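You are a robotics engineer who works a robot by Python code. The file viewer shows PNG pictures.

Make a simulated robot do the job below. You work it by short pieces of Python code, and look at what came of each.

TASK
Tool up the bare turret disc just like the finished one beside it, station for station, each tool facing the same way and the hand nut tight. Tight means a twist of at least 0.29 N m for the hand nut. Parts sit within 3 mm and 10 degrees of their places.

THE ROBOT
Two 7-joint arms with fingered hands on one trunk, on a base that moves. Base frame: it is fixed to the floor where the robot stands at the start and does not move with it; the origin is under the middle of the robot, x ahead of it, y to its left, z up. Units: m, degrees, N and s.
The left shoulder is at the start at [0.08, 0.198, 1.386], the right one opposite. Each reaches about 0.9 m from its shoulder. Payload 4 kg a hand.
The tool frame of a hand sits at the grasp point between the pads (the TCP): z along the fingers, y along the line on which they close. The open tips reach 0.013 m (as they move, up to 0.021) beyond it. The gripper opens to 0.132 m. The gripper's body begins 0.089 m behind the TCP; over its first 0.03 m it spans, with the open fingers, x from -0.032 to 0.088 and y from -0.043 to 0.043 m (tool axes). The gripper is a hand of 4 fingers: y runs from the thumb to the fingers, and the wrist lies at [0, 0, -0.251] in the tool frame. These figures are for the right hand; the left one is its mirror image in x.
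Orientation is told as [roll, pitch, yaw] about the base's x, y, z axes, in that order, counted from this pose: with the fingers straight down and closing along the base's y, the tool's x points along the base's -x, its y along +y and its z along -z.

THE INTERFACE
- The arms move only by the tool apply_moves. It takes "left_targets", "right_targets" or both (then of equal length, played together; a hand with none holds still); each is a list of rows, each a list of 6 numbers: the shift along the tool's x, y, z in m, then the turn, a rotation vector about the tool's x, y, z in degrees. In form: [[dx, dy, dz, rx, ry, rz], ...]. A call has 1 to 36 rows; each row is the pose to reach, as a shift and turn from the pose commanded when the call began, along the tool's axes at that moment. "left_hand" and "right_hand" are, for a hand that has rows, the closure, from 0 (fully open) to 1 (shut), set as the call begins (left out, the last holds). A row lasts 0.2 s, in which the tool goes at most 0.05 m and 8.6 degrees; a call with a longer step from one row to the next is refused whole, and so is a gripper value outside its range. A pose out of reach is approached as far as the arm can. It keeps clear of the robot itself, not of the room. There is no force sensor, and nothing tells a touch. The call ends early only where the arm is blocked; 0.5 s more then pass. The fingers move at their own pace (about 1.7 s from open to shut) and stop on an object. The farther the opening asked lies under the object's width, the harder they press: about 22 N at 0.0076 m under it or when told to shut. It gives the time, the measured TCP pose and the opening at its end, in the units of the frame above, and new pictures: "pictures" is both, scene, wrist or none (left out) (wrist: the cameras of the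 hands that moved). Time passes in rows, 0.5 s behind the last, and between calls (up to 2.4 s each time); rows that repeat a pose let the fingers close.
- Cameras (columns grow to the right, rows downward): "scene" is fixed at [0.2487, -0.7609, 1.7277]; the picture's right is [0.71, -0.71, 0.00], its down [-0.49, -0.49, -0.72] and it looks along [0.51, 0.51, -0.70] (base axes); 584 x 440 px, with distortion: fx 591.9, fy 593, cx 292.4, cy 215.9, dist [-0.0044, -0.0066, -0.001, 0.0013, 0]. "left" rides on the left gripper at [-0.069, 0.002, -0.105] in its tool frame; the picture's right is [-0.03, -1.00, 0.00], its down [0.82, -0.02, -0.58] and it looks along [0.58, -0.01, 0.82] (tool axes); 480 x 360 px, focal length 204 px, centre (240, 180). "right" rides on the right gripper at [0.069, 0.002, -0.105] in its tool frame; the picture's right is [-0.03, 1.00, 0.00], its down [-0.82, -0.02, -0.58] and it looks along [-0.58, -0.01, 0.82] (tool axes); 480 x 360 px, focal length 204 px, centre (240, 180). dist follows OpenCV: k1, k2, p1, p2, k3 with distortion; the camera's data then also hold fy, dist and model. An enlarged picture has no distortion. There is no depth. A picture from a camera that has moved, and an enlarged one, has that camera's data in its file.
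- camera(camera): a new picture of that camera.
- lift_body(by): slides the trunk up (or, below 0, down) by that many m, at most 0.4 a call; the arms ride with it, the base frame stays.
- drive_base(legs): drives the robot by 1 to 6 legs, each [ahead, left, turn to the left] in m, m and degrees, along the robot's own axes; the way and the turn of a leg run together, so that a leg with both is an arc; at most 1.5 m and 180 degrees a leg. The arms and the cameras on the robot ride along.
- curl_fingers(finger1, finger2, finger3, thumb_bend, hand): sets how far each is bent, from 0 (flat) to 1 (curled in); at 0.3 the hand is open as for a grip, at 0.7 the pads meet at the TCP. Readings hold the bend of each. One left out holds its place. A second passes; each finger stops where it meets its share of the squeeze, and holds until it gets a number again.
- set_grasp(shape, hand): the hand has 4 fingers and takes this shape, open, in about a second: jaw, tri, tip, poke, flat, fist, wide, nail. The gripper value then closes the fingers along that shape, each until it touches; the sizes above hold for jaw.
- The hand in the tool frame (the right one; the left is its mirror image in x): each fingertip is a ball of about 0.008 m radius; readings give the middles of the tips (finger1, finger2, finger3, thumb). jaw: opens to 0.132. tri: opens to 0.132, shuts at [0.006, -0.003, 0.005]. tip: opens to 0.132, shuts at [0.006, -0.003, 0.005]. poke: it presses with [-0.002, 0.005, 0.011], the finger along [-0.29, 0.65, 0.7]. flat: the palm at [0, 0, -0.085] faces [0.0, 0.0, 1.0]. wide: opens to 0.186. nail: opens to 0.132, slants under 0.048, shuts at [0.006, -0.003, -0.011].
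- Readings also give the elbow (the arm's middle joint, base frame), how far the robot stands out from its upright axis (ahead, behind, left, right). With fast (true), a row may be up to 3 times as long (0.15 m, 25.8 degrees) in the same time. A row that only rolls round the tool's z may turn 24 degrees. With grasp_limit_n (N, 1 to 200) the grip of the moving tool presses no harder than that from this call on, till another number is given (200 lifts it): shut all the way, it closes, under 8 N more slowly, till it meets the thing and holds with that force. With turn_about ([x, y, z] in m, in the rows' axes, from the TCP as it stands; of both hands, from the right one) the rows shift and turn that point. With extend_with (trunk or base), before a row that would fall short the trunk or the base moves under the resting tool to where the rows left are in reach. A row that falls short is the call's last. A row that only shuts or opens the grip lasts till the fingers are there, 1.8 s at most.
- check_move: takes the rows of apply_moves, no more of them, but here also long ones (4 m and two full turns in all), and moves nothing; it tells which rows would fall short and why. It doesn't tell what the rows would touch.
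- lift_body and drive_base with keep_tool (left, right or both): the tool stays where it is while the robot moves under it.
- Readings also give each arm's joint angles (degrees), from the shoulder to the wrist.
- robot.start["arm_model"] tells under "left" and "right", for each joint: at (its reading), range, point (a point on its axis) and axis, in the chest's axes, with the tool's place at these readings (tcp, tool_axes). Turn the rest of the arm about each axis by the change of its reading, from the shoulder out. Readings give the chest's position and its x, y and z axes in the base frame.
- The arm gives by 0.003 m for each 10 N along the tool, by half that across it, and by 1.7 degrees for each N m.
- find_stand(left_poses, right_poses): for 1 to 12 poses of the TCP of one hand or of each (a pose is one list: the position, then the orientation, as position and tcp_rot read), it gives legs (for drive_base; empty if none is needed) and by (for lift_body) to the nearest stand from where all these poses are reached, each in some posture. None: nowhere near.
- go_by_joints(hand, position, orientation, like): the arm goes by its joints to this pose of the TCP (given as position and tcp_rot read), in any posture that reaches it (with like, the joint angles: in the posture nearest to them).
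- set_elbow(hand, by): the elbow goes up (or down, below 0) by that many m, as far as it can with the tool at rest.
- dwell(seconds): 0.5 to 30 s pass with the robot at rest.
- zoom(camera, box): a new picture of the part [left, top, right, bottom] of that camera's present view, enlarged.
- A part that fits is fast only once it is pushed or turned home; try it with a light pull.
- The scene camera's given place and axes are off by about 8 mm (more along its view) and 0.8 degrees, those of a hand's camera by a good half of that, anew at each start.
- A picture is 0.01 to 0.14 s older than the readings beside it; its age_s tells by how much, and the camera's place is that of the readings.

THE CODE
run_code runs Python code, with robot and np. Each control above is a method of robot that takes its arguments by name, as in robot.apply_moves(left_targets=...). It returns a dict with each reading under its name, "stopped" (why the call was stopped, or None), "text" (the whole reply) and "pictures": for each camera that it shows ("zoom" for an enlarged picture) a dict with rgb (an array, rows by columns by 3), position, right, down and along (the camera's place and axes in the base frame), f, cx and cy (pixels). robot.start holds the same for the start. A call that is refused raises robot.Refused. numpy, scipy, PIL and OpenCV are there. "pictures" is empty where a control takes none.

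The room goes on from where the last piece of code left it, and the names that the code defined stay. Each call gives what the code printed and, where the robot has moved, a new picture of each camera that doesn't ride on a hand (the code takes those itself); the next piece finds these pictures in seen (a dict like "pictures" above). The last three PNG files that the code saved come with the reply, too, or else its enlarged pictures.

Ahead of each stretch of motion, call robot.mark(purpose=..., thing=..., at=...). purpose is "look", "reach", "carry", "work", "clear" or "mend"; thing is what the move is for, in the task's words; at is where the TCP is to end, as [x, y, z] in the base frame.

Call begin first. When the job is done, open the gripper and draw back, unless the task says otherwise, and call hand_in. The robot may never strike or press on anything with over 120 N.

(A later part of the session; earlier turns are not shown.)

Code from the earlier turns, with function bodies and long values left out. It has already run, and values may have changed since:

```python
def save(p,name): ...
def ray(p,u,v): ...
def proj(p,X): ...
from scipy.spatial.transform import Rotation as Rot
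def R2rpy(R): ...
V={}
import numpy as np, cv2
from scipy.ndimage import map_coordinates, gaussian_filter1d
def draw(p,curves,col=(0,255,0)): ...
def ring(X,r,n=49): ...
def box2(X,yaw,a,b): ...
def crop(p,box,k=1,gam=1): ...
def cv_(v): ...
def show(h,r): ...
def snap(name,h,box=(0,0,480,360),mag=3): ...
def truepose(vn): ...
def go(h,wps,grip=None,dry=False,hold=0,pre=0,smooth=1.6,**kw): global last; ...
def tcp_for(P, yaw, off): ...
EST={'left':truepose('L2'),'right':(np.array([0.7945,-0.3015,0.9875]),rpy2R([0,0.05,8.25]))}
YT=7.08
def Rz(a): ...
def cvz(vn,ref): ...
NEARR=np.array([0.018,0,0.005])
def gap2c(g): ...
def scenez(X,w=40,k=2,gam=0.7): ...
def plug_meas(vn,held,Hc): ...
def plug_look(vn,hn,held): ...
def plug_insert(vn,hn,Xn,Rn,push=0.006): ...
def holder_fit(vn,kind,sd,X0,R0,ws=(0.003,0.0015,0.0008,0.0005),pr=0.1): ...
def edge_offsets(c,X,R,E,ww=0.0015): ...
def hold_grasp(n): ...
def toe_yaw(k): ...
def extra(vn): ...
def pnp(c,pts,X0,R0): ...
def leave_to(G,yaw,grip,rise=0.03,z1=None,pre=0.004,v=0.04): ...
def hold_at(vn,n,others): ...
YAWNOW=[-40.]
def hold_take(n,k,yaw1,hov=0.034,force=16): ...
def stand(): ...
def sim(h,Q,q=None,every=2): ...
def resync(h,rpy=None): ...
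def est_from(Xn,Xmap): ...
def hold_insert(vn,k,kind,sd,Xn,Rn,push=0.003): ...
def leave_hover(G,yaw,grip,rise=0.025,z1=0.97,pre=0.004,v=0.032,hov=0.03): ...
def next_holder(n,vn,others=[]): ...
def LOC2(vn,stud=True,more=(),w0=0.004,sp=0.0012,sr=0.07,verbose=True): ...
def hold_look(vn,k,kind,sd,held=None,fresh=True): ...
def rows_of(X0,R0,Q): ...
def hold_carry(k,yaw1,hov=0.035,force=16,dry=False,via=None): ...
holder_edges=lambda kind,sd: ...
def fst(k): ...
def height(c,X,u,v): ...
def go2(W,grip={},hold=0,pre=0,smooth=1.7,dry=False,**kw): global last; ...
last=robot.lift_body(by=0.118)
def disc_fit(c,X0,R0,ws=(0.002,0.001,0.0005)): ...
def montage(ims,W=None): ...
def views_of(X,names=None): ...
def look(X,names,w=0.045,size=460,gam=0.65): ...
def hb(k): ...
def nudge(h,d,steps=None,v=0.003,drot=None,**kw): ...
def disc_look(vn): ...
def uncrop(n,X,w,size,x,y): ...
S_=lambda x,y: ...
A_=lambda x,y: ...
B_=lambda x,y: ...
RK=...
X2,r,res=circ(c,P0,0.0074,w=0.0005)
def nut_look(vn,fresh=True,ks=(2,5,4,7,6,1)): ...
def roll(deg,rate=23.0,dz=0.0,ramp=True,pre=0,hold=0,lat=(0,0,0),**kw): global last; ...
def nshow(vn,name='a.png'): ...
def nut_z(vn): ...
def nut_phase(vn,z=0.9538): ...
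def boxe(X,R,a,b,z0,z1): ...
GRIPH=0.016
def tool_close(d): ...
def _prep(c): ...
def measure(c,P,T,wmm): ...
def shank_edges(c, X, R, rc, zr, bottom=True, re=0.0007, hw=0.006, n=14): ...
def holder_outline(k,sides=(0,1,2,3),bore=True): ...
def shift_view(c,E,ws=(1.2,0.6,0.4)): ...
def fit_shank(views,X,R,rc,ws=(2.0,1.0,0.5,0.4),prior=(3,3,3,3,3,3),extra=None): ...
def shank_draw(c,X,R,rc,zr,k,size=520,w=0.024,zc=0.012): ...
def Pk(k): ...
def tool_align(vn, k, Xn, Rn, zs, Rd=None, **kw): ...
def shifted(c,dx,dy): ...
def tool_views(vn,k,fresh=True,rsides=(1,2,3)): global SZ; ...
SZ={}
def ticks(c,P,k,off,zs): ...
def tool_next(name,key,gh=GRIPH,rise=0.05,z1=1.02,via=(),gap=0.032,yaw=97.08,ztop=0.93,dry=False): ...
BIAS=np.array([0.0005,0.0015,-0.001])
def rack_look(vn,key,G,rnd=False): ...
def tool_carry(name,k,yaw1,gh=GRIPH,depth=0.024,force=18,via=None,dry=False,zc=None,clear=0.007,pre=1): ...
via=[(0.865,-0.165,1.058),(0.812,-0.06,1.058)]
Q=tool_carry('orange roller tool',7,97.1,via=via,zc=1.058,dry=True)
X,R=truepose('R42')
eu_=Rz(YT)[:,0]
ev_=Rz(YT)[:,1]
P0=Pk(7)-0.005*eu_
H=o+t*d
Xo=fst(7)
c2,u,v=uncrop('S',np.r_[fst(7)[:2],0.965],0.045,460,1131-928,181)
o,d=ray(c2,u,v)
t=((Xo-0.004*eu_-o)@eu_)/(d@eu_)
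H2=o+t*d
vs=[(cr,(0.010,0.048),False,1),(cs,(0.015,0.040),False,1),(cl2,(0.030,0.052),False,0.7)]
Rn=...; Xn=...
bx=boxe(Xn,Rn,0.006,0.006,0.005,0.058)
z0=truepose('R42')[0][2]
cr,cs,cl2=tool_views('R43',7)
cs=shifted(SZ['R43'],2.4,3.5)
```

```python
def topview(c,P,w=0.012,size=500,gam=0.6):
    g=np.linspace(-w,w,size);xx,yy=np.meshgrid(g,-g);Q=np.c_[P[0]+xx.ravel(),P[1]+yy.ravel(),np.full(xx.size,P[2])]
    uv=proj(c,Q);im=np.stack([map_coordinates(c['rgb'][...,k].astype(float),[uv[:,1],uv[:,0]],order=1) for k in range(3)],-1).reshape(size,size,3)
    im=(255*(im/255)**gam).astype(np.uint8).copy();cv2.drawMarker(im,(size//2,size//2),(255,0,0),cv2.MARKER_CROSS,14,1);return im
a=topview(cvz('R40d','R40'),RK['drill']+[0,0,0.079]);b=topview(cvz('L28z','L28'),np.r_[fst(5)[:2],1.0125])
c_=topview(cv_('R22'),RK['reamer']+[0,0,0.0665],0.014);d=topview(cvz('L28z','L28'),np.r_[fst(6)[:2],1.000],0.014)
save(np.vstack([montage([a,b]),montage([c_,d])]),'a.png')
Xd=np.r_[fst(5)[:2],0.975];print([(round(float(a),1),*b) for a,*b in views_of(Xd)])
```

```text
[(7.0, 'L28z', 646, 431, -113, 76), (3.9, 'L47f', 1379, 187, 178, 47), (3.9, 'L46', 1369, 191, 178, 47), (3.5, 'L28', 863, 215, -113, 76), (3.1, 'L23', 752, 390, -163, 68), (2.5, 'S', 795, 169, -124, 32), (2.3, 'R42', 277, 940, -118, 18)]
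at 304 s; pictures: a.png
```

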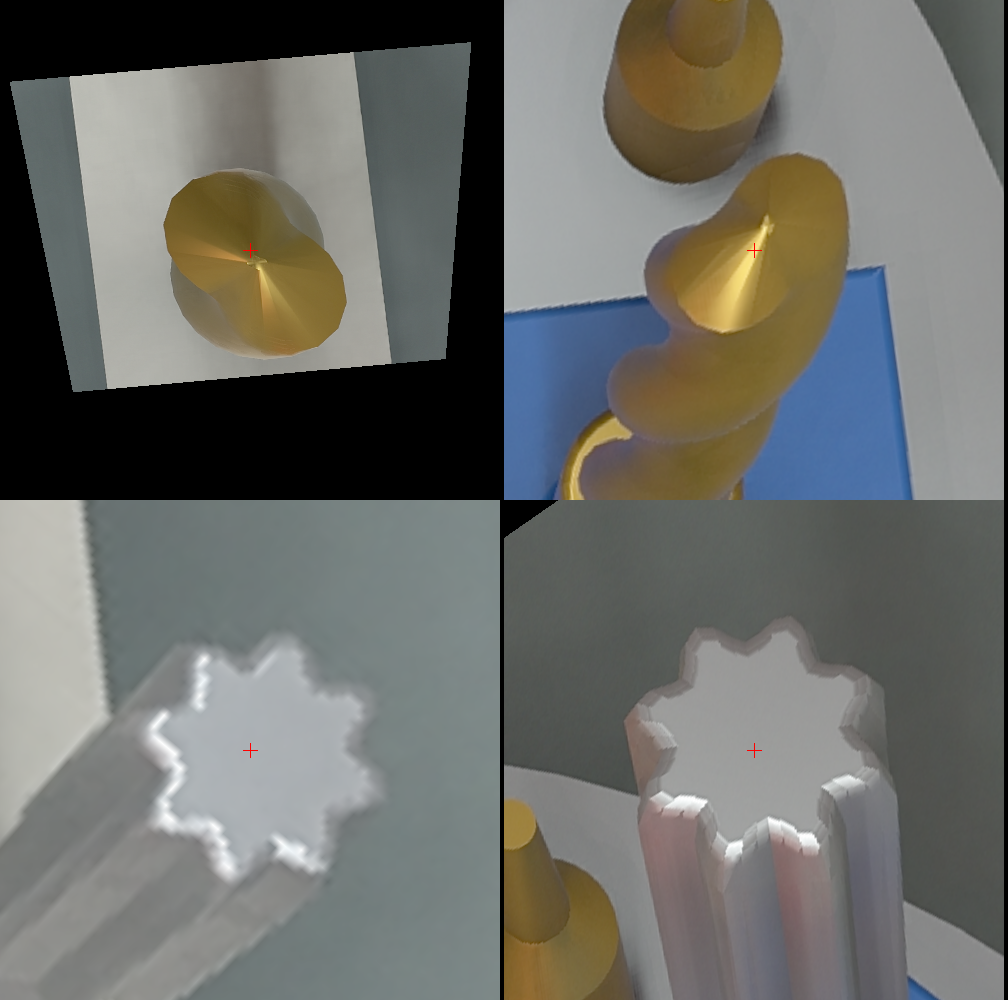

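```python
via=[(0.845,-0.12,1.025)]
Q=tool_next('gold twist drill','drill',gh=0.014,rise=0.04,z1=1.025,via=via,ztop=0.955,dry=True);print(Q.round(3))
G=tool_next('gold twist drill','drill',gh=0.014,rise=0.04,z1=1.025,via=via,ztop=0.955)
X,R=rack_look('R44','drill',G,rnd=True)
```

```text
25 rows every row is in reach
right fingertips at the last pose, as now bent (base frame): [[0.93, -0.366, 0.881], [0.933, -0.329, 0.88], [0.943, -0.328, 0.881], [0.952, -0.363, 0.881]]
[[ 0.761  0.041  0.966  0.     0.    97.1  ]
 [ 0.761  0.041  0.968  0.     0.    97.1  ]
 [ 0.761  0.041  0.975  0.     0.    97.1  ]
 [ 0.761  0.041  0.993  0.     0.    97.1  ]
 [ 0.766  0.032  1.012  0.     0.    97.099]
 [ 0.778  0.008  1.024  0.     0.    97.098]
 [ 0.793 -0.021  1.025  0.     0.    97.096]
 [ 0.808 -0.05   1.025  0.     0.    97.095]
 [ 0.823 -0.079  1.025  0.     0.    97.093]
 [ 0.838 -0.108  1.025  0.     0.    97.092]
 [ 0.852 -0.137  1.022  0.     0.    97.09 ]
 [ 0.864 -0.167  1.017  0.     0.    97.089]
 [ 0.877 -0.197  1.012  0.     0.    97.087]
 [ 0.889 -0.226  1.007  0.     0.    97.086]
 [ 0.901 -0.256  1.002  0.     0.    97.084]
 [ 0.914 -0.286  0.997  0.     0.    97.083]
 [ 0.926 -0.315  0.991  0.     0.    97.081]
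 [ 0.934 -0.336  0.98   0.     0.    97.08 ]
 [ 0.939 -0.346  0.963  0.     0.    97.08 ]
 [ 0.939 -0.348  0.946  0.     0.    97.08 ]
 [ 0.939 -0.348  0.928  0.     0.    97.08 ]
 [ 0.939 -0.348  0.91   0.     0.    97.08 ]
 [ 0.939 -0.348  0.896  0.     0.    97.08 ]
 [ 0.939 -0.348  0.889  0.     0.    97.08 ]
 [ 0.939 -0.348  0.886  0.     0.    97.08 ]]
t 310.6 right [ 0.9402 -0.3466  0.8864] [ 0.24 -0.08 97.06] read [0.94, -0.3471, 0.8855] gap 0.0314 stopped None
   tips [[0.0183, 0.0248, 0.0069], [-0.018, 0.0236, 0.005], [-0.0182, -0.0243, 0.0047], [0.0184, -0.0239, 0.0055]] q [15.2, 13.8, 34.5, 39.7, 145.9, 106.9, -48.7]
   rows 25 cam-aim mm [0.9 1.2 0.4] read-aim [ 0.7  0.7 -0.5] chest z 1.4332
LOC2 R44 e [ 0.21 -0.03 -1.55 -0.01 -0.   -0.  ] rim:24(0.01)
tcp-G [ 0.61 -0.31 -0.16] [ 0.24 -0.08 97.06]
at 311 s; pictures: scene, a.png, b.png
```

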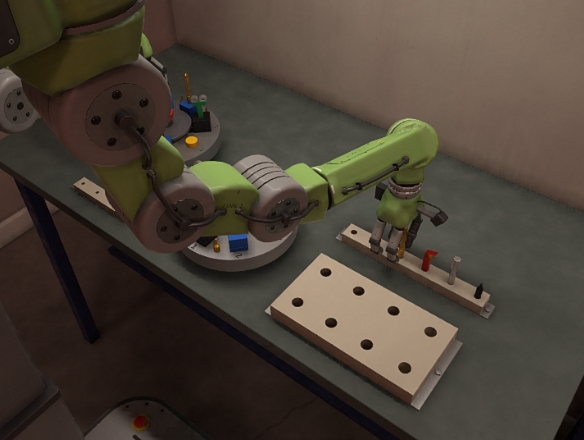

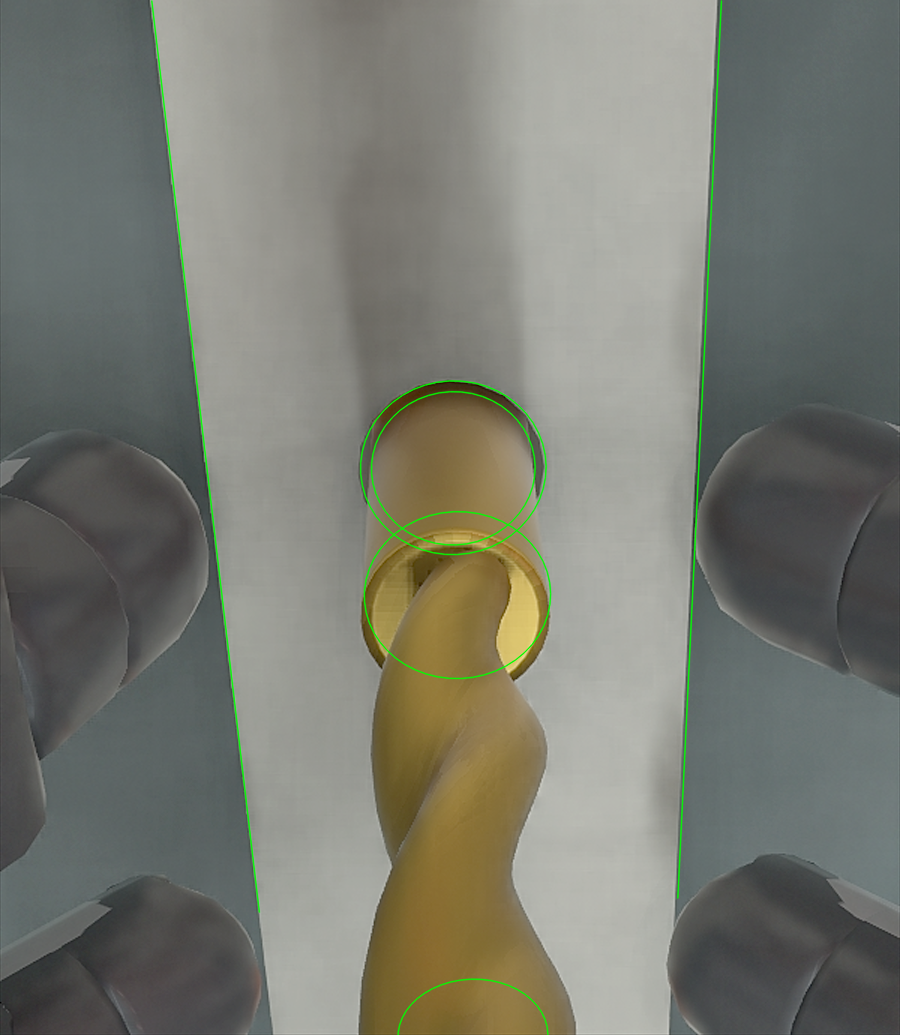

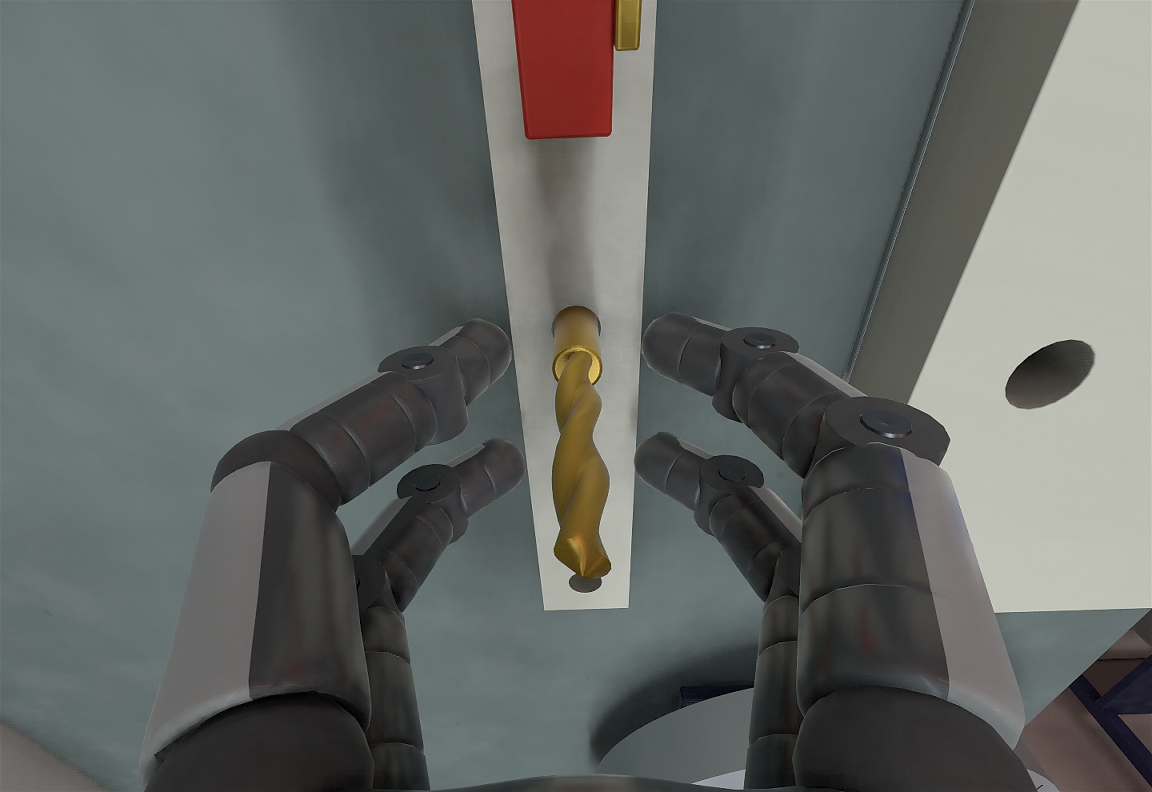

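```python
def tool_pinch(d=None,force=18):
    global last
    if d is None:
        last=robot.apply_moves(right_targets=[[0,0,0,0,0,0]],right_hand=1.0,grasp_limit_n=force);show('right',last)
    else:
        X0,R0_=EST['right'];go('right',[(X0+np.array(d),R2rpy(R0_),0.004)],grip=1,grasp_limit_n=force,hold=4,smooth=0.3)
tool_pinch()
snap('R45z','right',(190,60,290,260),6);save(crop(V['R45z'],[0,200,600,1200],1,0.6),'a.png')
Q=tool_carry('gold twist drill',5,7.1,gh=0.014,via=[(0.925,-0.17,1.0)],dry=True,pre=0);print(Q.round(3));sim('right',Q,every=4)
```

```text
t 312.1 right [ 0.9404 -0.3467  0.8862] [ 0.25 -0.1  97.07] read [0.9402, -0.3471, 0.8854] gap 0.0046 stopped None
   tips [[0.0183, 0.0139, 0.0061], [-0.018, 0.0048, 0.0057], [-0.0187, -0.0086, 0.0059], [0.0184, -0.0133, 0.0049]] q [15.2, 13.8, 34.5, 39.7, 146.0, 106.8, -48.7]
17 rows every row is in reach
right fingertips at the last pose, as now bent (base frame): [[0.859, -0.038, 0.977], [0.896, -0.043, 0.977], [0.897, -0.056, 0.977], [0.862, -0.065, 0.978]]
[[ 0.939 -0.348  0.89   0.     0.    97.08 ]
 [ 0.939 -0.348  0.9    0.     0.    97.08 ]
 [ 0.939 -0.348  0.913  0.     0.    96.815]
 [ 0.939 -0.344  0.933  0.     0.    92.781]
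 [ 0.938 -0.332  0.96   0.     0.    84.864]
 [ 0.936 -0.309  0.98   0.     0.    76.622]
 [ 0.934 -0.281  0.992  0.     0.    68.38 ]
 [ 0.931 -0.25   0.996  0.     0.    60.138]
 [ 0.929 -0.219  0.997  0.     0.    51.897]
 [ 0.926 -0.188  0.999  0.     0.    43.655]
 [ 0.92  -0.157  1.     0.     0.    35.413]
 [ 0.908 -0.128  0.999  0.     0.    27.171]
 [ 0.897 -0.099  0.998  0.     0.    18.929]
 [ 0.887 -0.072  0.997  0.     0.    11.792]
 [ 0.88  -0.056  0.992  0.     0.     8.051]
 [ 0.878 -0.051  0.986  0.     0.     7.1  ]
 [ 0.878 -0.051  0.984  0.     0.     7.1  ]]
   0 [ 0.939 -0.348  0.89 ] [ 15.  13.  35.  40. 146. 107. -49.] 0.0 j3pt [ 0.116 -0.207 -0.163]
   4 [ 0.938 -0.332  0.96 ] [ 14.   8.  46.  44. 137. 123. -43.] 0.0 j3pt [ 0.102 -0.203 -0.166]
   8 [ 0.929 -0.219  0.997] [  0.   7.  48.  51. 130. 135.  -5.] 0.0 j3pt [ 0.099 -0.197 -0.166]
   12 [ 0.897 -0.099  0.998] [-15.  10.  41.  58. 127. 139.  40.] 0.0 j3pt [ 0.105 -0.19  -0.165]
   16 [ 0.878 -0.051  0.984] [-21.  12.  35.  60. 129. 136.  60.] 0.0 j3pt [ 0.111 -0.184 -0.164]
at 312 s; pictures: scene, a.png
```

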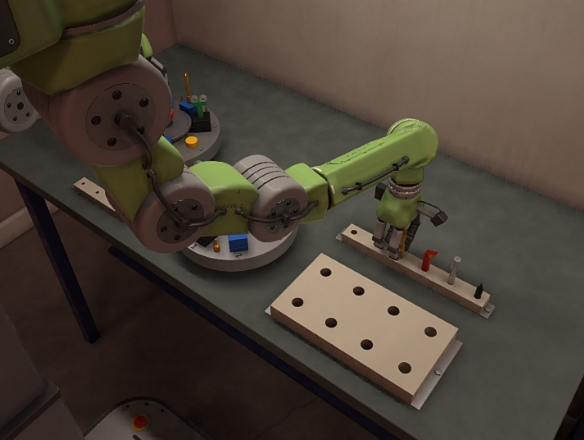

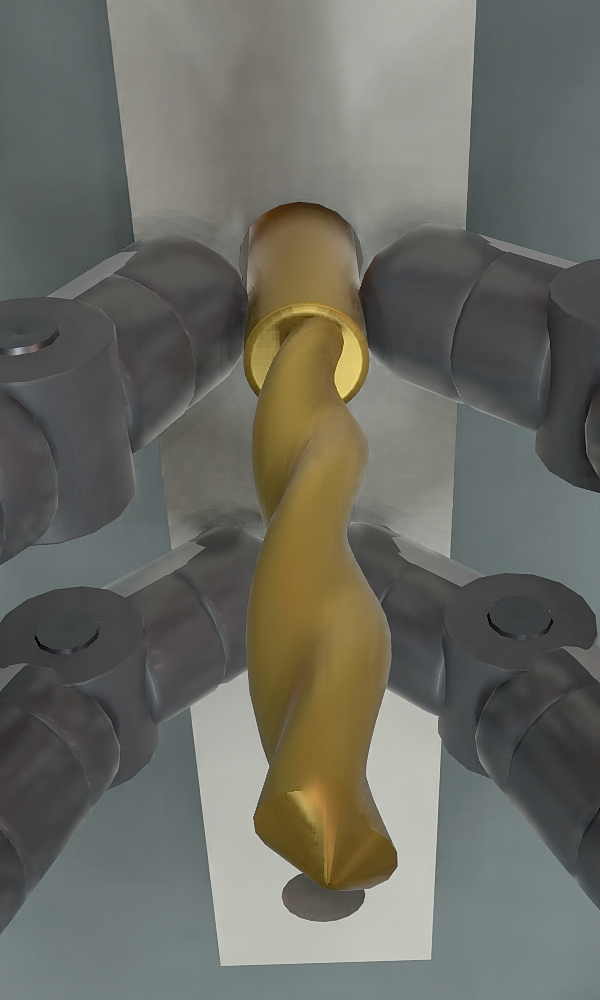

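```python
r=robot.camera(camera='right');print(r['time'],r['right_fingertips'],r['right_bend'],r['right_finger_gap'])
for n in ['R35','R36','R41z','R42','R45z','R5','R6','R7','R8','L5','L6','L7','L10','L11','L13','L14']:
    if n in V and 'rd' in V[n]:
        rd=V[n]['rd'];h=V[n]['cam'];print(n,rd['time'],[t[1] for t in rd[h+'_fingertips']],rd[h+'_bend'],rd[h+'_finger_gap'])
```

```text
Traceback (most recent call last):
  File "code162", line 1, in <module>
    r=robot.camera(camera='right');print(r['time'],r['right_fingertips'],r['right_bend'],r['right_finger_gap'])
                                         ~^^^^^^^^
KeyError: 'time'
at 312 s; pictures: none, as the robot has not moved
```

```python
for n in ['R35','R36','R41z','R42','R45z','R4','R5','R6','R7','R8','L5','L6','L7','L10','L11','L13','L14','L15']:
    if n in V and 'rd' in V[n]:
        rd=V[n]['rd'];h=V[n]['cam'];print(n,rd['time'],[t[1] for t in rd[h+'_fingertips']],rd[h+'_bend'],rd[h+'_finger_gap'])
snap('R45y','right',(190,60,290,260),6);save(montage([crop(V[n],[100,350,500,750],1.8,0.6)['rgb'] for n in ('R45z','R45y')]),'a.png')
```

```text
R35 283.8 [0.013, 0.0092, -0.0125, -0.0132] [0.66, 0.69, 0.68, 0.68] 0.0057
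R36 286.9 [0.0114, 0.0039, -0.0056, -0.0104] [0.68, 0.72, 0.71, 0.67] 0.0058
R41z 296.7 [0.0135, 0.0118, -0.0117, -0.0122] [0.66, 0.68, 0.68, 0.68] 0.0089
R42 302.2 [0.0112, 0.005, -0.0044, -0.0103] [0.68, 0.71, 0.71, 0.68] 0.0047
R45z 312.1 [0.0139, 0.0048, -0.0086, -0.0133] [0.66, 0.71, 0.69, 0.67] 0.0046
R4 75.4 [0.0298, 0.0295, -0.0306, -0.0311] [0.56, 0.56, 0.56, 0.56] 0.0451
R5 81.1 [0.019, 0.005, -0.0052, -0.0183] [0.63, 0.71, 0.71, 0.63] 0.0158
R6 82.2 [0.019, 0.005, -0.0052, -0.0183] [0.63, 0.71, 0.71, 0.63] 0.0158
R7 87.7 [0.0347, 0.0361, -0.036, -0.0361] [0.54, 0.53, 0.53, 0.53] 0.0556
R8 92.3 [0.0173, 0.0203, -0.03, -0.0071] [0.65, 0.63, 0.56, 0.65] 0.0287
L5 13.0 [0.0133, 0.0055, -0.0055, -0.01] [0.67, 0.71, 0.71, 0.68] 0.0053
L6 13.9 [0.0133, 0.0055, -0.0055, -0.01] [0.67, 0.71, 0.71, 0.68] 0.0053
L7 15.4 [0.013, 0.0055, -0.0055, -0.0093] [0.68, 0.71, 0.71, 0.68] 0.0059
L10 22.3 [0.0245, 0.0241, -0.0246, -0.024] [0.6, 0.61, 0.6, 0.6] 0.0324
L11 26.8 [0.0114, 0.0037, -0.0059, -0.0112] [0.69, 0.72, 0.71, 0.66] 0.0071
L13 37.6 [0.024, 0.0236, -0.0234, -0.0244] [0.6, 0.61, 0.6, 0.6] 0.0324
L14 38.3 [0.024, 0.0236, -0.0234, -0.0244] [0.6, 0.61, 0.6, 0.6] 0.0324
L15 44.1 [0.0111, 0.0059, -0.0046, -0.0124] [0.68, 0.71, 0.71, 0.67] 0.0056
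at 312 s; pictures: a.png
```

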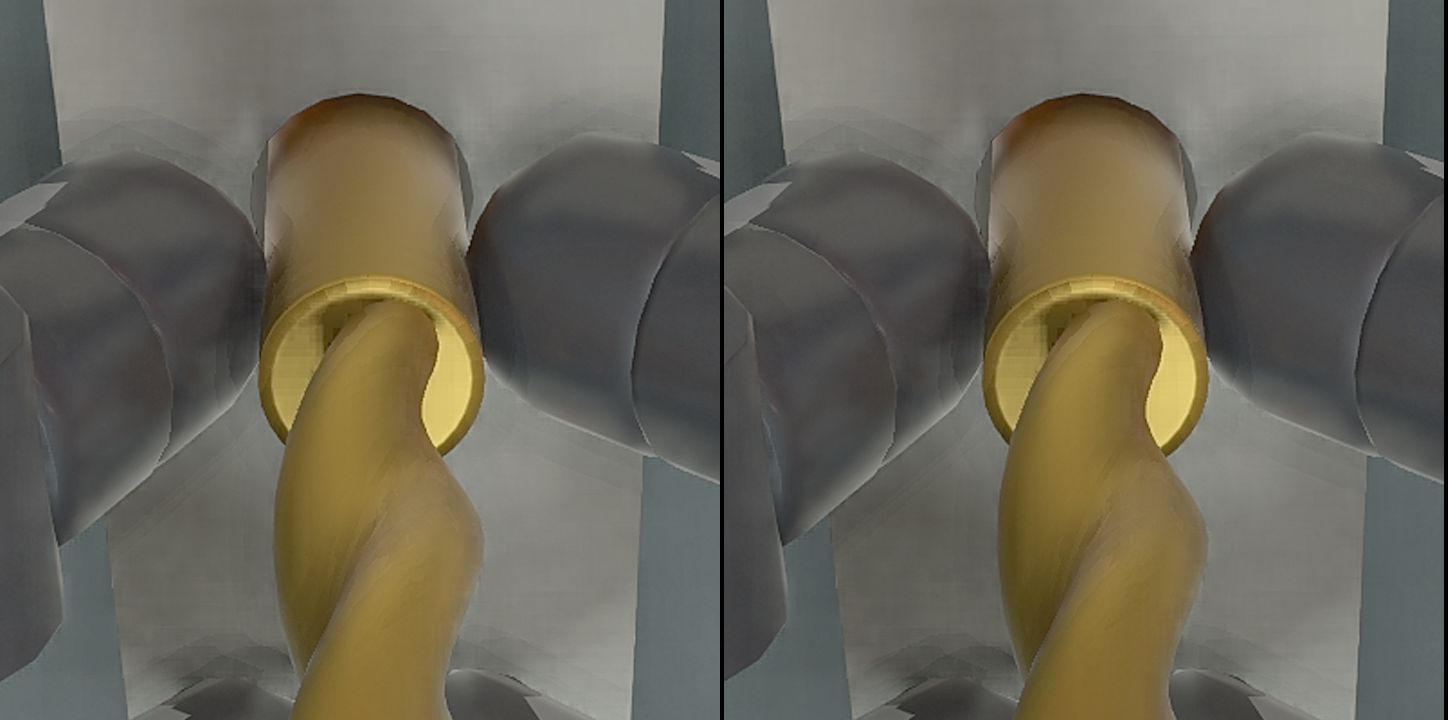

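```python
robot.mark(purpose='carry',thing='gold twist drill to station 5',at=list(map(float,tcp_for(Pk(5)+[0,0,0.014],7.1,NEARR))))
G0=EST['right'][0].copy()
go('right',[(G0+[0,0,0.0012],97.08,0.0004),(G0+[0,0,0.008],97.08,0.004),(G0+[0,0,0.032],97.08,0.01)],grip=1,grasp_limit_n=20,smooth=0.8)
snap('R46z','right',(190,60,290,260),6);save(montage([crop(V[n],[0,200,600,1200],1,0.6)['rgb'] for n in ('R45z','R46z')]),'a.png')
```

```text
t 314.2 right [ 0.9413 -0.3461  0.9153] [ 0.16 -0.03 96.99] read [0.9409, -0.3448, 0.9167] gap 0.0044 stopped None
   tips [[0.019, 0.0111, 0.0055], [-0.0183, 0.0036, 0.0054], [-0.0177, -0.0062, 0.0033], [0.0183, -0.0097, 0.0037]] q [15.1, 11.3, 39.8, 41.5, 142.7, 113.4, -51.9]
   rows 8 cam-aim mm [ 2.   1.7 -2.7] read-aim [ 1.6  3.  -1.3] chest z 1.4332
at 314 s; pictures: scene, a.png
```

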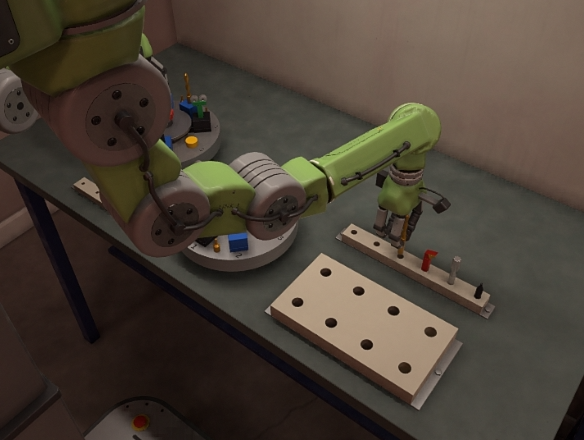

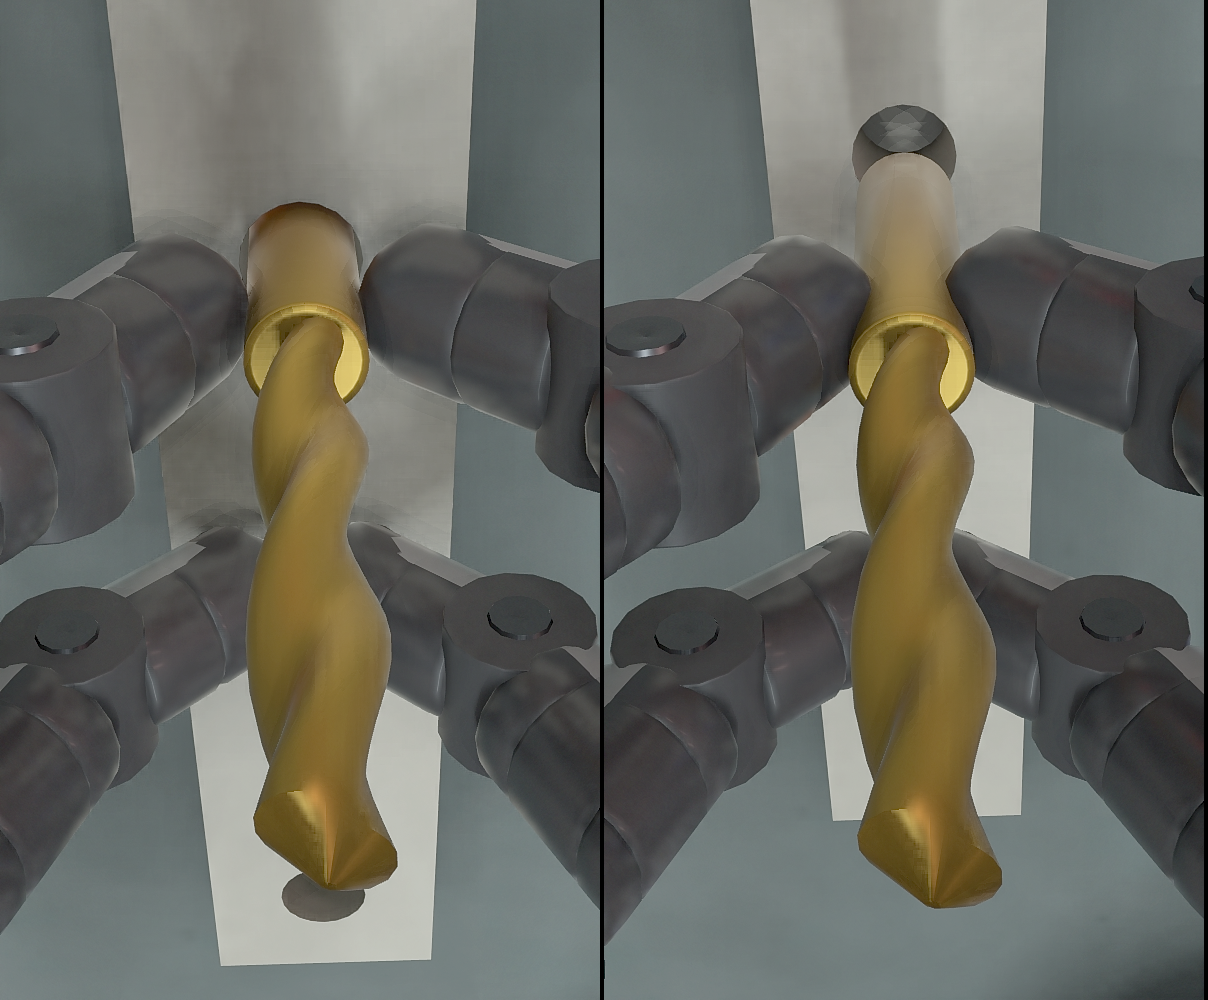

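```python
def tool_carry2(k,yaw1,gh,via=(),zc=None,dry=False,clear=0.006,depth=0.024):
    G=EST['right'][0].copy();yaw0=YAWNOW[0]
    T=tcp_for(Pk(k)+[0,0,gh+depth+clear],yaw1,NEARR)-BIAS
    first=np.array(via[0]) if len(via) else T;lastv=np.array(via[-1]) if len(via) else G
    u=(first-G)*[1,1,0];u/=np.linalg.norm(u);w=(T-lastv)*[1,1,0];w/=np.linalg.norm(w)
    zc=zc or T[2]+0.014
    b=G+0.008*u;b[2]=min(zc-0.035,0.975);b2=G+0.06*u;b2[2]=min(zc-0.004,1.02);c_=T-0.02*w;c_[2]=min(zc,T[2]+0.035)
    P=[b,b2]+[np.array(v) for v in via]+[c_]
    L=np.cumsum([np.linalg.norm(p-q) for p,q in zip(P,[G]+P[:-1])]);f=(L-L[0]*0.7)/(L[-1]-L[0]*0.7)*0.96
    W=[(p,yaw0+g*(yaw1-yaw0),0.033,8.4) for p,g in zip(P,f)]+[(T+[0,0,0.008],yaw1,0.018),(T,yaw1,0.008)]
    r=go('right',W,smooth=1.6,dry=dry)
    if not dry: YAWNOW[0]=yaw1
    return r
tool_carry2(5,7.1,0.014,via=[(0.925,-0.17,1.0)])
cr,cs,cl2=tool_views('R47',5,rsides=(0,1,3))
snap('R47y','right',(190,60,290,260),6)
save(crop(V['R47y'],[0,100,600,1200],1,0.6),'a.png');save(cs,'b.png');save(crop(cl2,[0,0,480,420],2,0.6),'c.png')
```

```text
t 317.6 right [ 0.8787 -0.0494  0.9826] [-0.07 -0.27  7.26] read [0.8782, -0.0506, 0.983] gap 0.0044 stopped None
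   tips [[0.019, 0.0111, 0.0055], [-0.018, 0.0032, 0.004], [-0.0177, -0.0062, 0.0033], [0.0183, -0.0097, 0.0037]] q [-20.9, 11.7, 35.2, 60.3, 128.7, 136.2, 59.9]
   rows 15 cam-aim mm [ 0.5  1.3 -1.1] read-aim [ 0.   0.1 -0.8] chest z 1.4341
LOC2 R47 e [-0.09  0.26  0.01  0.    0.   -0.  ] rim:106(-0.01)
   shifts px [-0.6  0.8 -0.  -0.5  0.1  2.5]
at 318 s; pictures: scene, a.png, b.png, c.png
```

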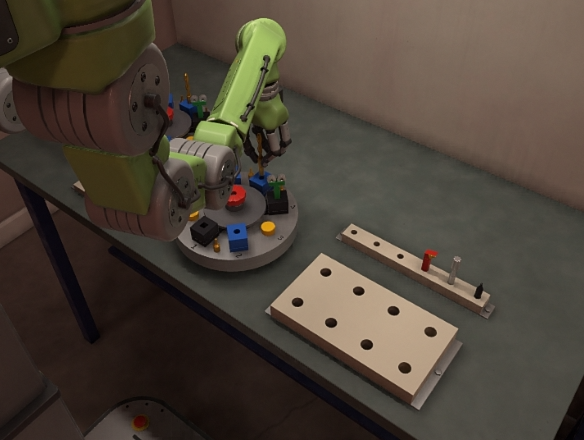

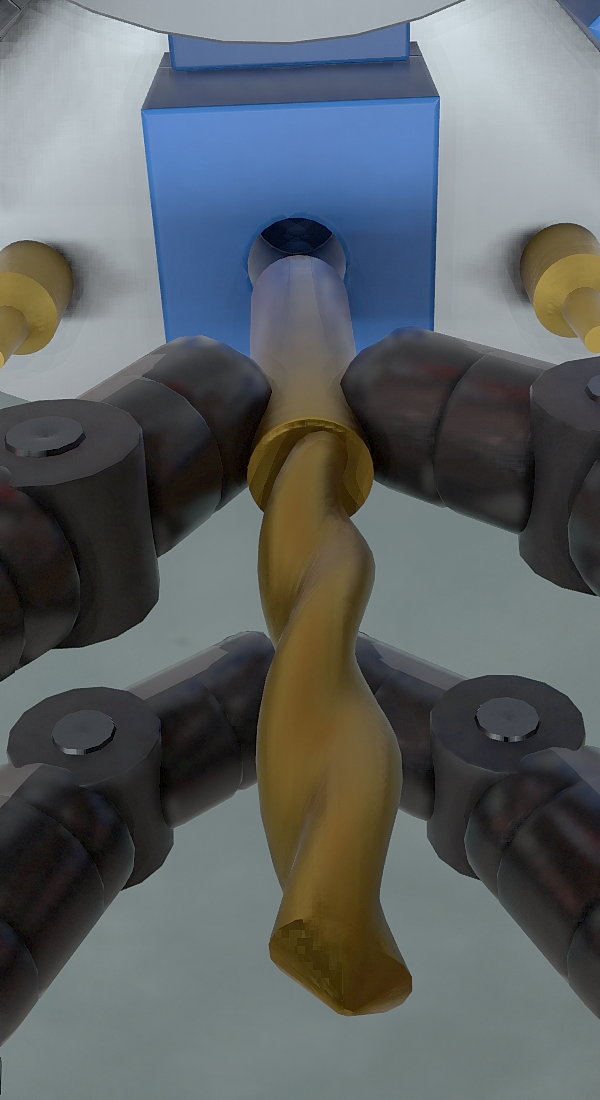

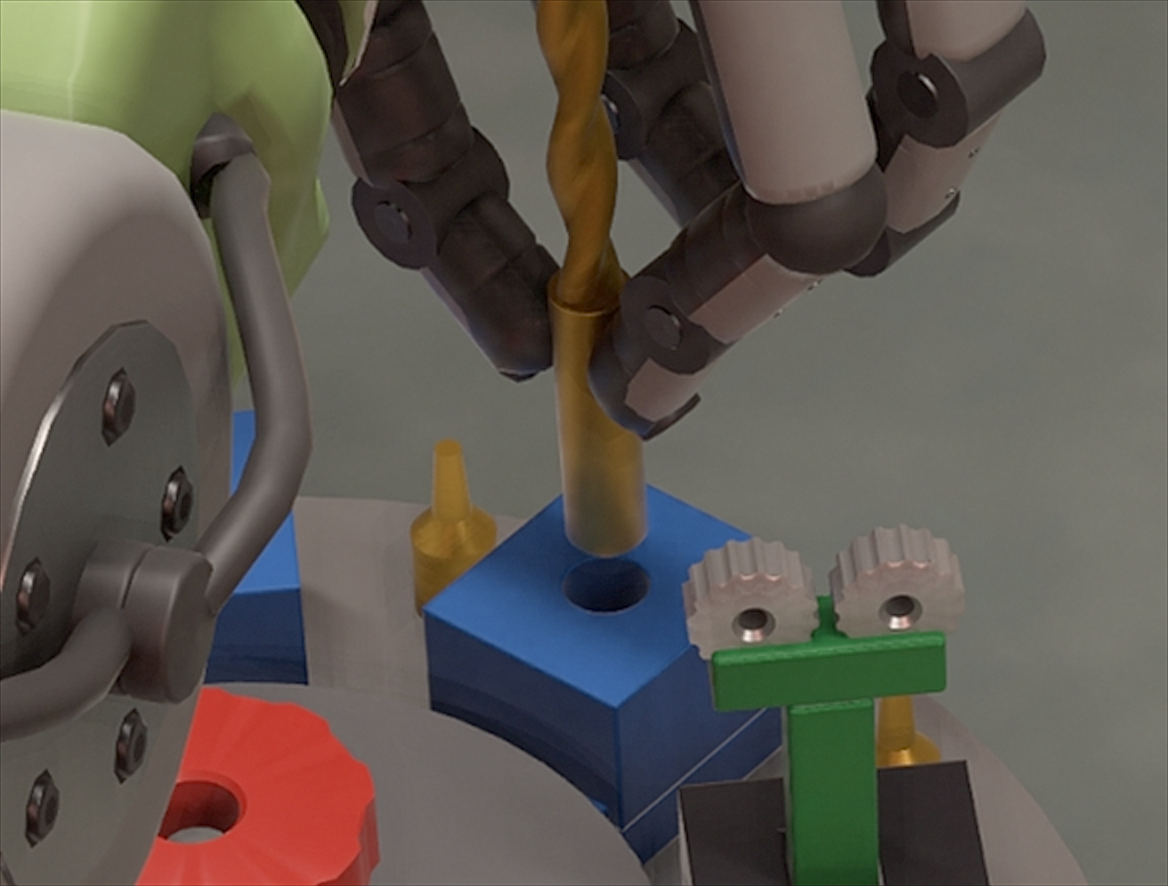

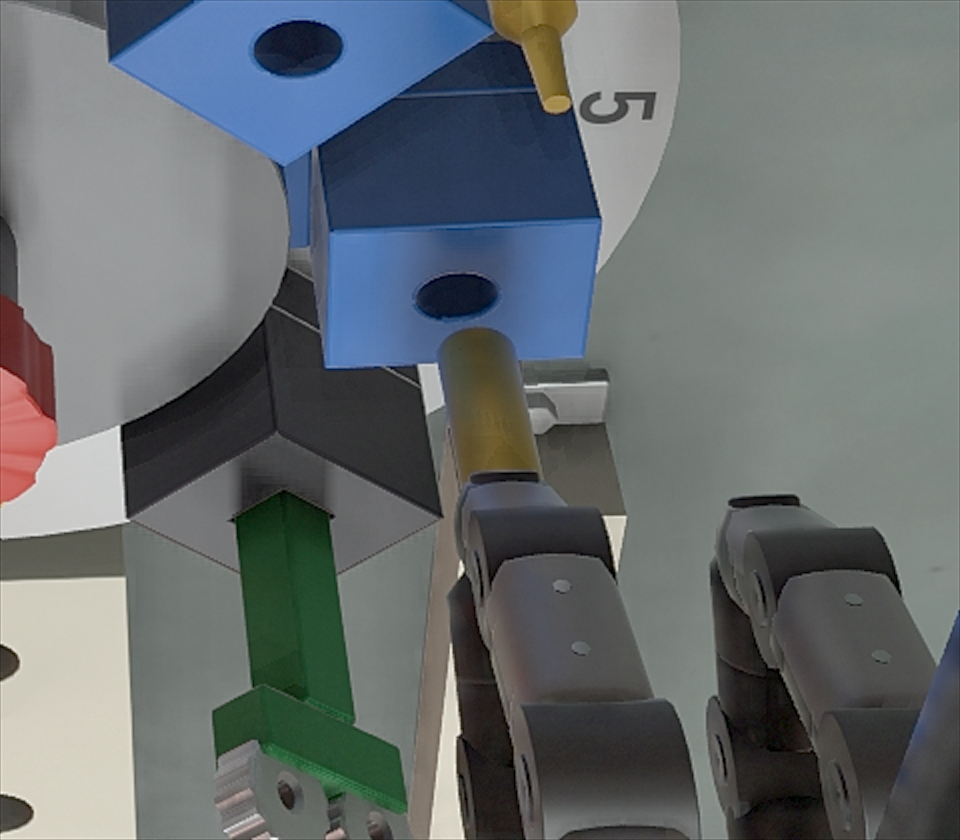

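```python
def bore_edges(k,c=None,half=False):
    P=Pk(k);a=np.radians(np.linspace(0,360,40,endpoint=False))
    if half:
        az=np.arctan2(*(np.array(c['position'])-P)[1::-1]);a=az+np.radians(np.linspace(-half,half,30))
    return [(P+0.0063*np.c_[np.cos(a),np.sin(a),0*a],np.c_[-np.sin(a),np.cos(a),0*a])]
def round_views(vn,k,half=(75,180,180)):
    a=cvz(vn+'z',vn);cr=shift_view(a,bore_edges(k,a,half[0]),ws=(0.9,0.5,0.4))
    b=shifted(SZ[vn],1,1);cs=shift_view(b,bore_edges(k,b,half[1]),ws=(1.0,0.6,0.4))
    d=cvz(vn+'l','L47f');cl=shift_view(d,bore_edges(k,d,half[2]),ws=(1.8,1.0,0.6))
    print('   shifts px',np.round([cr['cx']-a['cx'],cr['cy']-a['cy'],cs['cx']-SZ[vn]['cx'],cs['cy']-SZ[vn]['cy'],cl['cx']-d['cx'],cl['cy']-d['cy']],1))
    return cr,cs,cl
cr,cs,cl2=round_views('R47',5)
vs=[(cr,(0.002,0.018),True,1),(cs,(0.002,0.020),True,1),(cl2,(0.003,0.026),True,0.8)]
X,R=truepose('R47');X0=X+R@np.array([0.018,0.0005,0.041])
Xn,Rn=fit_shank(vs,X0,np.eye(3),0.006,ws=(2,1.2,0.6,0.4),prior=(3,3,3,2,2,0.01))
print((Xn-Pk(5))*1e3,Rn[:,2],'in tool',(R.T@(Xn-X)*1e3).round(2))
save(montage([shank_draw(c,Xn,Rn,0.006,zr,5,w=0.03,zc=0.008) for c,zr,_,_ in vs]),'a.png')
cy=cvz('R47y','R47');save(draw(crop(cy,[0,100,600,1200],1,0.6),[ring(Xn+Rn[:,2]*z,r) for z,r in((0,0.006),(0.046,0.006),(0.102,0.005),(0.105,0.0003))]),'b.png')
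```

```text
shifts px [-0.4  0.6  0.1 -1.5 -0.2  4.3]
   res [(14, 0.0), (14, -0.0), (14, 0.01), (14, -0.02), (12, 0.14), (14, -0.06), (6, 0.02), (11, 0.04), (14, 0.04)]
[1.2547 0.4206 8.8841] [-0.0217  0.0134  0.9997] in tool [16.83  0.29 39.9 ]
at 318 s; pictures: a.png, b.png
```

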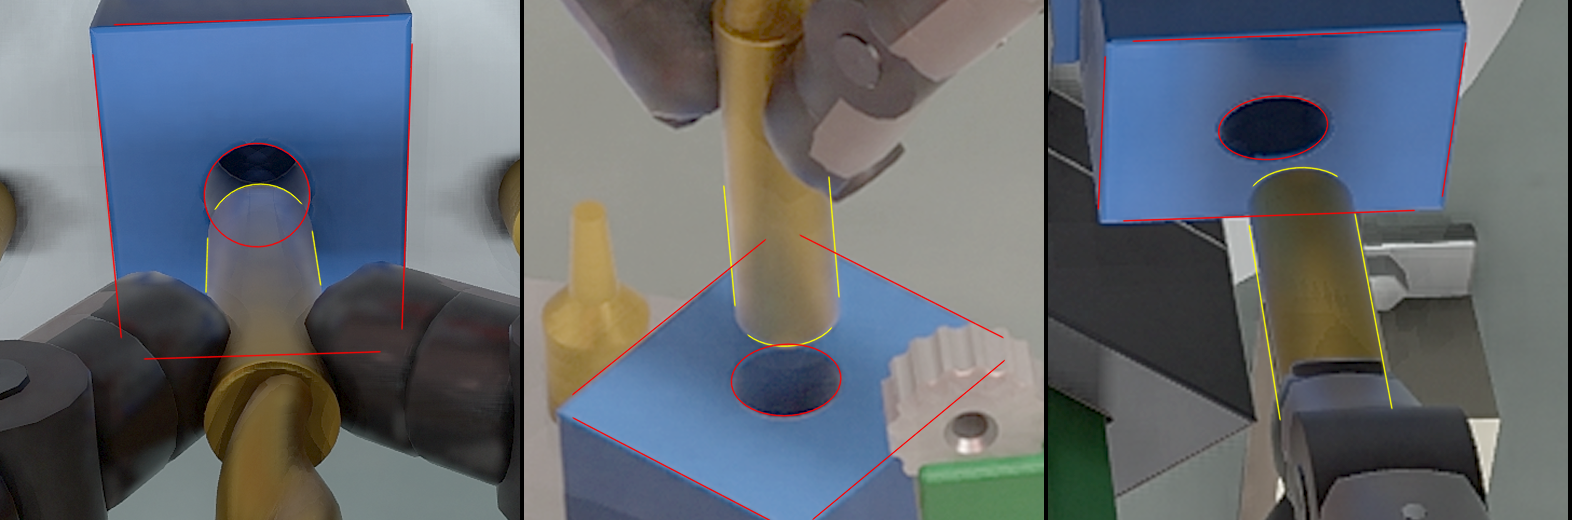

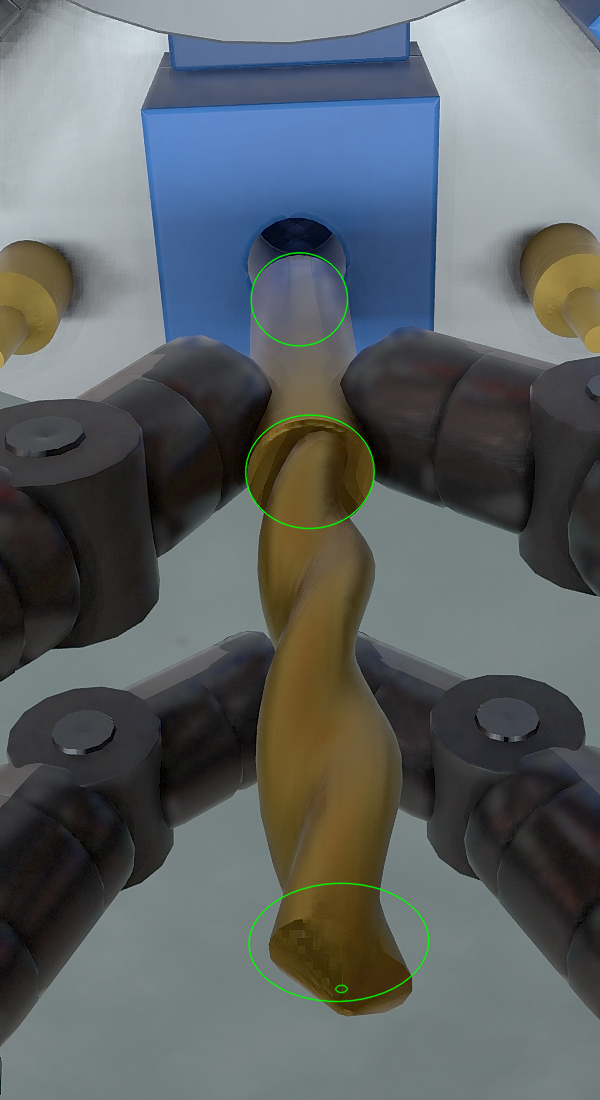

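```python
nudge('right',[-0.0011,-0.0004,-0.007],steps=[[-0.0011,-0.0004,-0.003]],v=0.003)
_=tool_views('R48',5,rsides=(0,1,3))
a=cvz('R48z','R48');cr=shift_view(a,holder_outline(5,(0,1,3)),ws=(0.9,0.5,0.4));cs=shifted(SZ['R48'],0.1,-1.5)
d=cvz('R48l','L47f');cl2=shift_view(d,bore_edges(5,d,70),ws=(1.8,1.0,0.6))
vs=[(cr,(0.004,0.018),False,1),(cs,(0.004,0.020),True,1),(cl2,(0.004,0.026),True,0.8)]
X,R=truepose('R48');X0=X+R@np.array([0.01683,0.0003,0.0399]);print('by hand',(X0-Pk(5))*1e3)
Xn,Rn=fit_shank(vs,X0,Rn,0.006,ws=(0.8,0.5,0.4),prior=(1,1,1,0.3,0.3,0.01))
print((Xn-Pk(5))*1e3,Rn[:,2],'in tool',(R.T@(Xn-X)*1e3).round(2))
save(montage([shank_draw(c,Xn,Rn,0.006,zr,5,w=0.02,zc=0.004) for c,zr,_,_ in vs]),'a.png')
```

```text
t 319.2 right [ 0.8773 -0.0496  0.9766] [ 0.02 -0.2   7.3 ] read [0.878, -0.0506, 0.9754] gap 0.0044 stopped None
   tips [[0.019, 0.0111, 0.0055], [-0.018, 0.0032, 0.004], [-0.0177, -0.0062, 0.0033], [0.0183, -0.0097, 0.0037]] q [-20.9, 11.6, 34.1, 60.6, 129.8, 134.6, 60.9]
   rows 3 cam-aim mm [ 0.3  1.5 -0.1] read-aim [ 0.9  0.5 -1.4] chest z 1.4341
LOC2 R48 e [ 0.58 -0.4  -1.52 -0.   -0.01  0.  ] rim:90(-0.00)
   shifts px [-2.3  1.8  0.2 -0.3  0.2  2.5]
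by hand [ 0.5117 -0.3956  1.3779]
   res [(14, -0.02), (14, -0.08), (13, 0.09), (12, 0.01), (14, 0.12), (10, -0.03), (11, 0.05), (12, -0.15)]
[ 0.3477 -0.0851  1.4952] [0.0051 0.0102 0.9999] in tool [16.95  0.63 39.78]
at 319 s; pictures: scene, a.png
```

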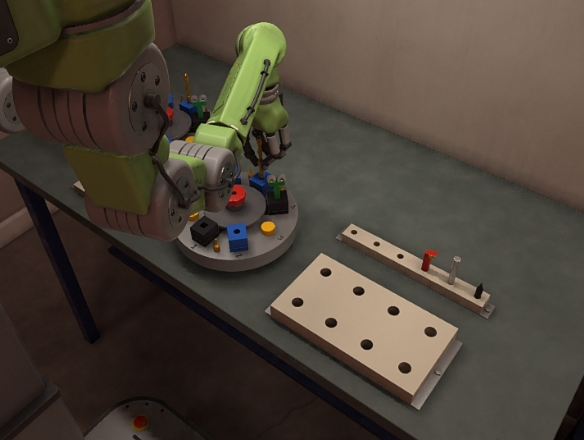

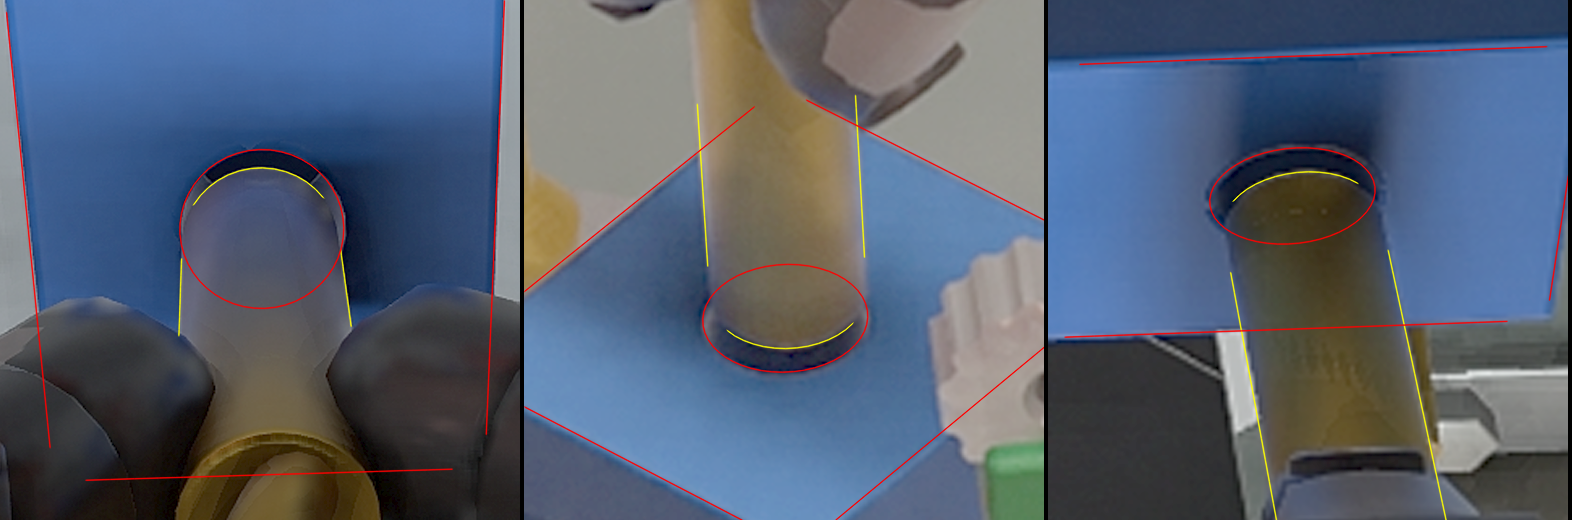

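```python
robot.mark(purpose='work',thing='gold twist drill (push home in its holder)',at=list(map(float,tcp_for(Pk(5)+[0,0,0.013],7.1,NEARR))))
z0=truepose('R48')[0][2]
X0,R0_=EST['right'];e=R2rpy(R0_)
go('right',[(X0+[-0.0003,0,-0.005],e,0.0025),(X0+[-0.0003,0.0001,-0.0288],e,0.006)],smooth=0.8)
_=tool_views('R49',5,rsides=(0,1,3));print('dz',(truepose('R49')[0][2]-z0)*1e3)
snap('R49y','right',(190,60,290,260),6)
cs=scenez(Pk(5)+[0,0,0.045],w=48,k=2)
save(draw(cs,[ring(Pk(5)+[0,0,0.023],0.006),ring(Pk(5)*[1,1,0]+[0,0,1.0151],0.0006)],(255,0,0)),'b.png');save(montage([crop(V[n],[0,100,600,1200],0.9,0.6)['rgb'] for n in ('R47y','R49y')]),'a.png')
```

```text
t 321.0 right [ 0.8761 -0.0505  0.9512] [-0.02 -0.3   7.32] read [0.8767, -0.0494, 0.9495] gap 0.0044 stopped None
   tips [[0.019, 0.0111, 0.0055], [-0.018, 0.0032, 0.004], [-0.0177, -0.0062, 0.0033], [0.0183, -0.0097, 0.0037]] q [-20.9, 12.7, 29.6, 60.5, 133.8, 128.6, 65.0]
   rows 7 cam-aim mm [-0.6  0.6  3.2] read-aim [-0.1  1.6  1.5] chest z 1.4331
LOC2 R49 e [ 0.91  0.99 -1.65  0.01 -0.   -0.  ] rim:66(-0.00)
   shifts px [ 0.4  1.7  2.8  1.3 -1.   1.8]
dz -25.599165346668173
at 321 s; pictures: scene, b.png, a.png
```

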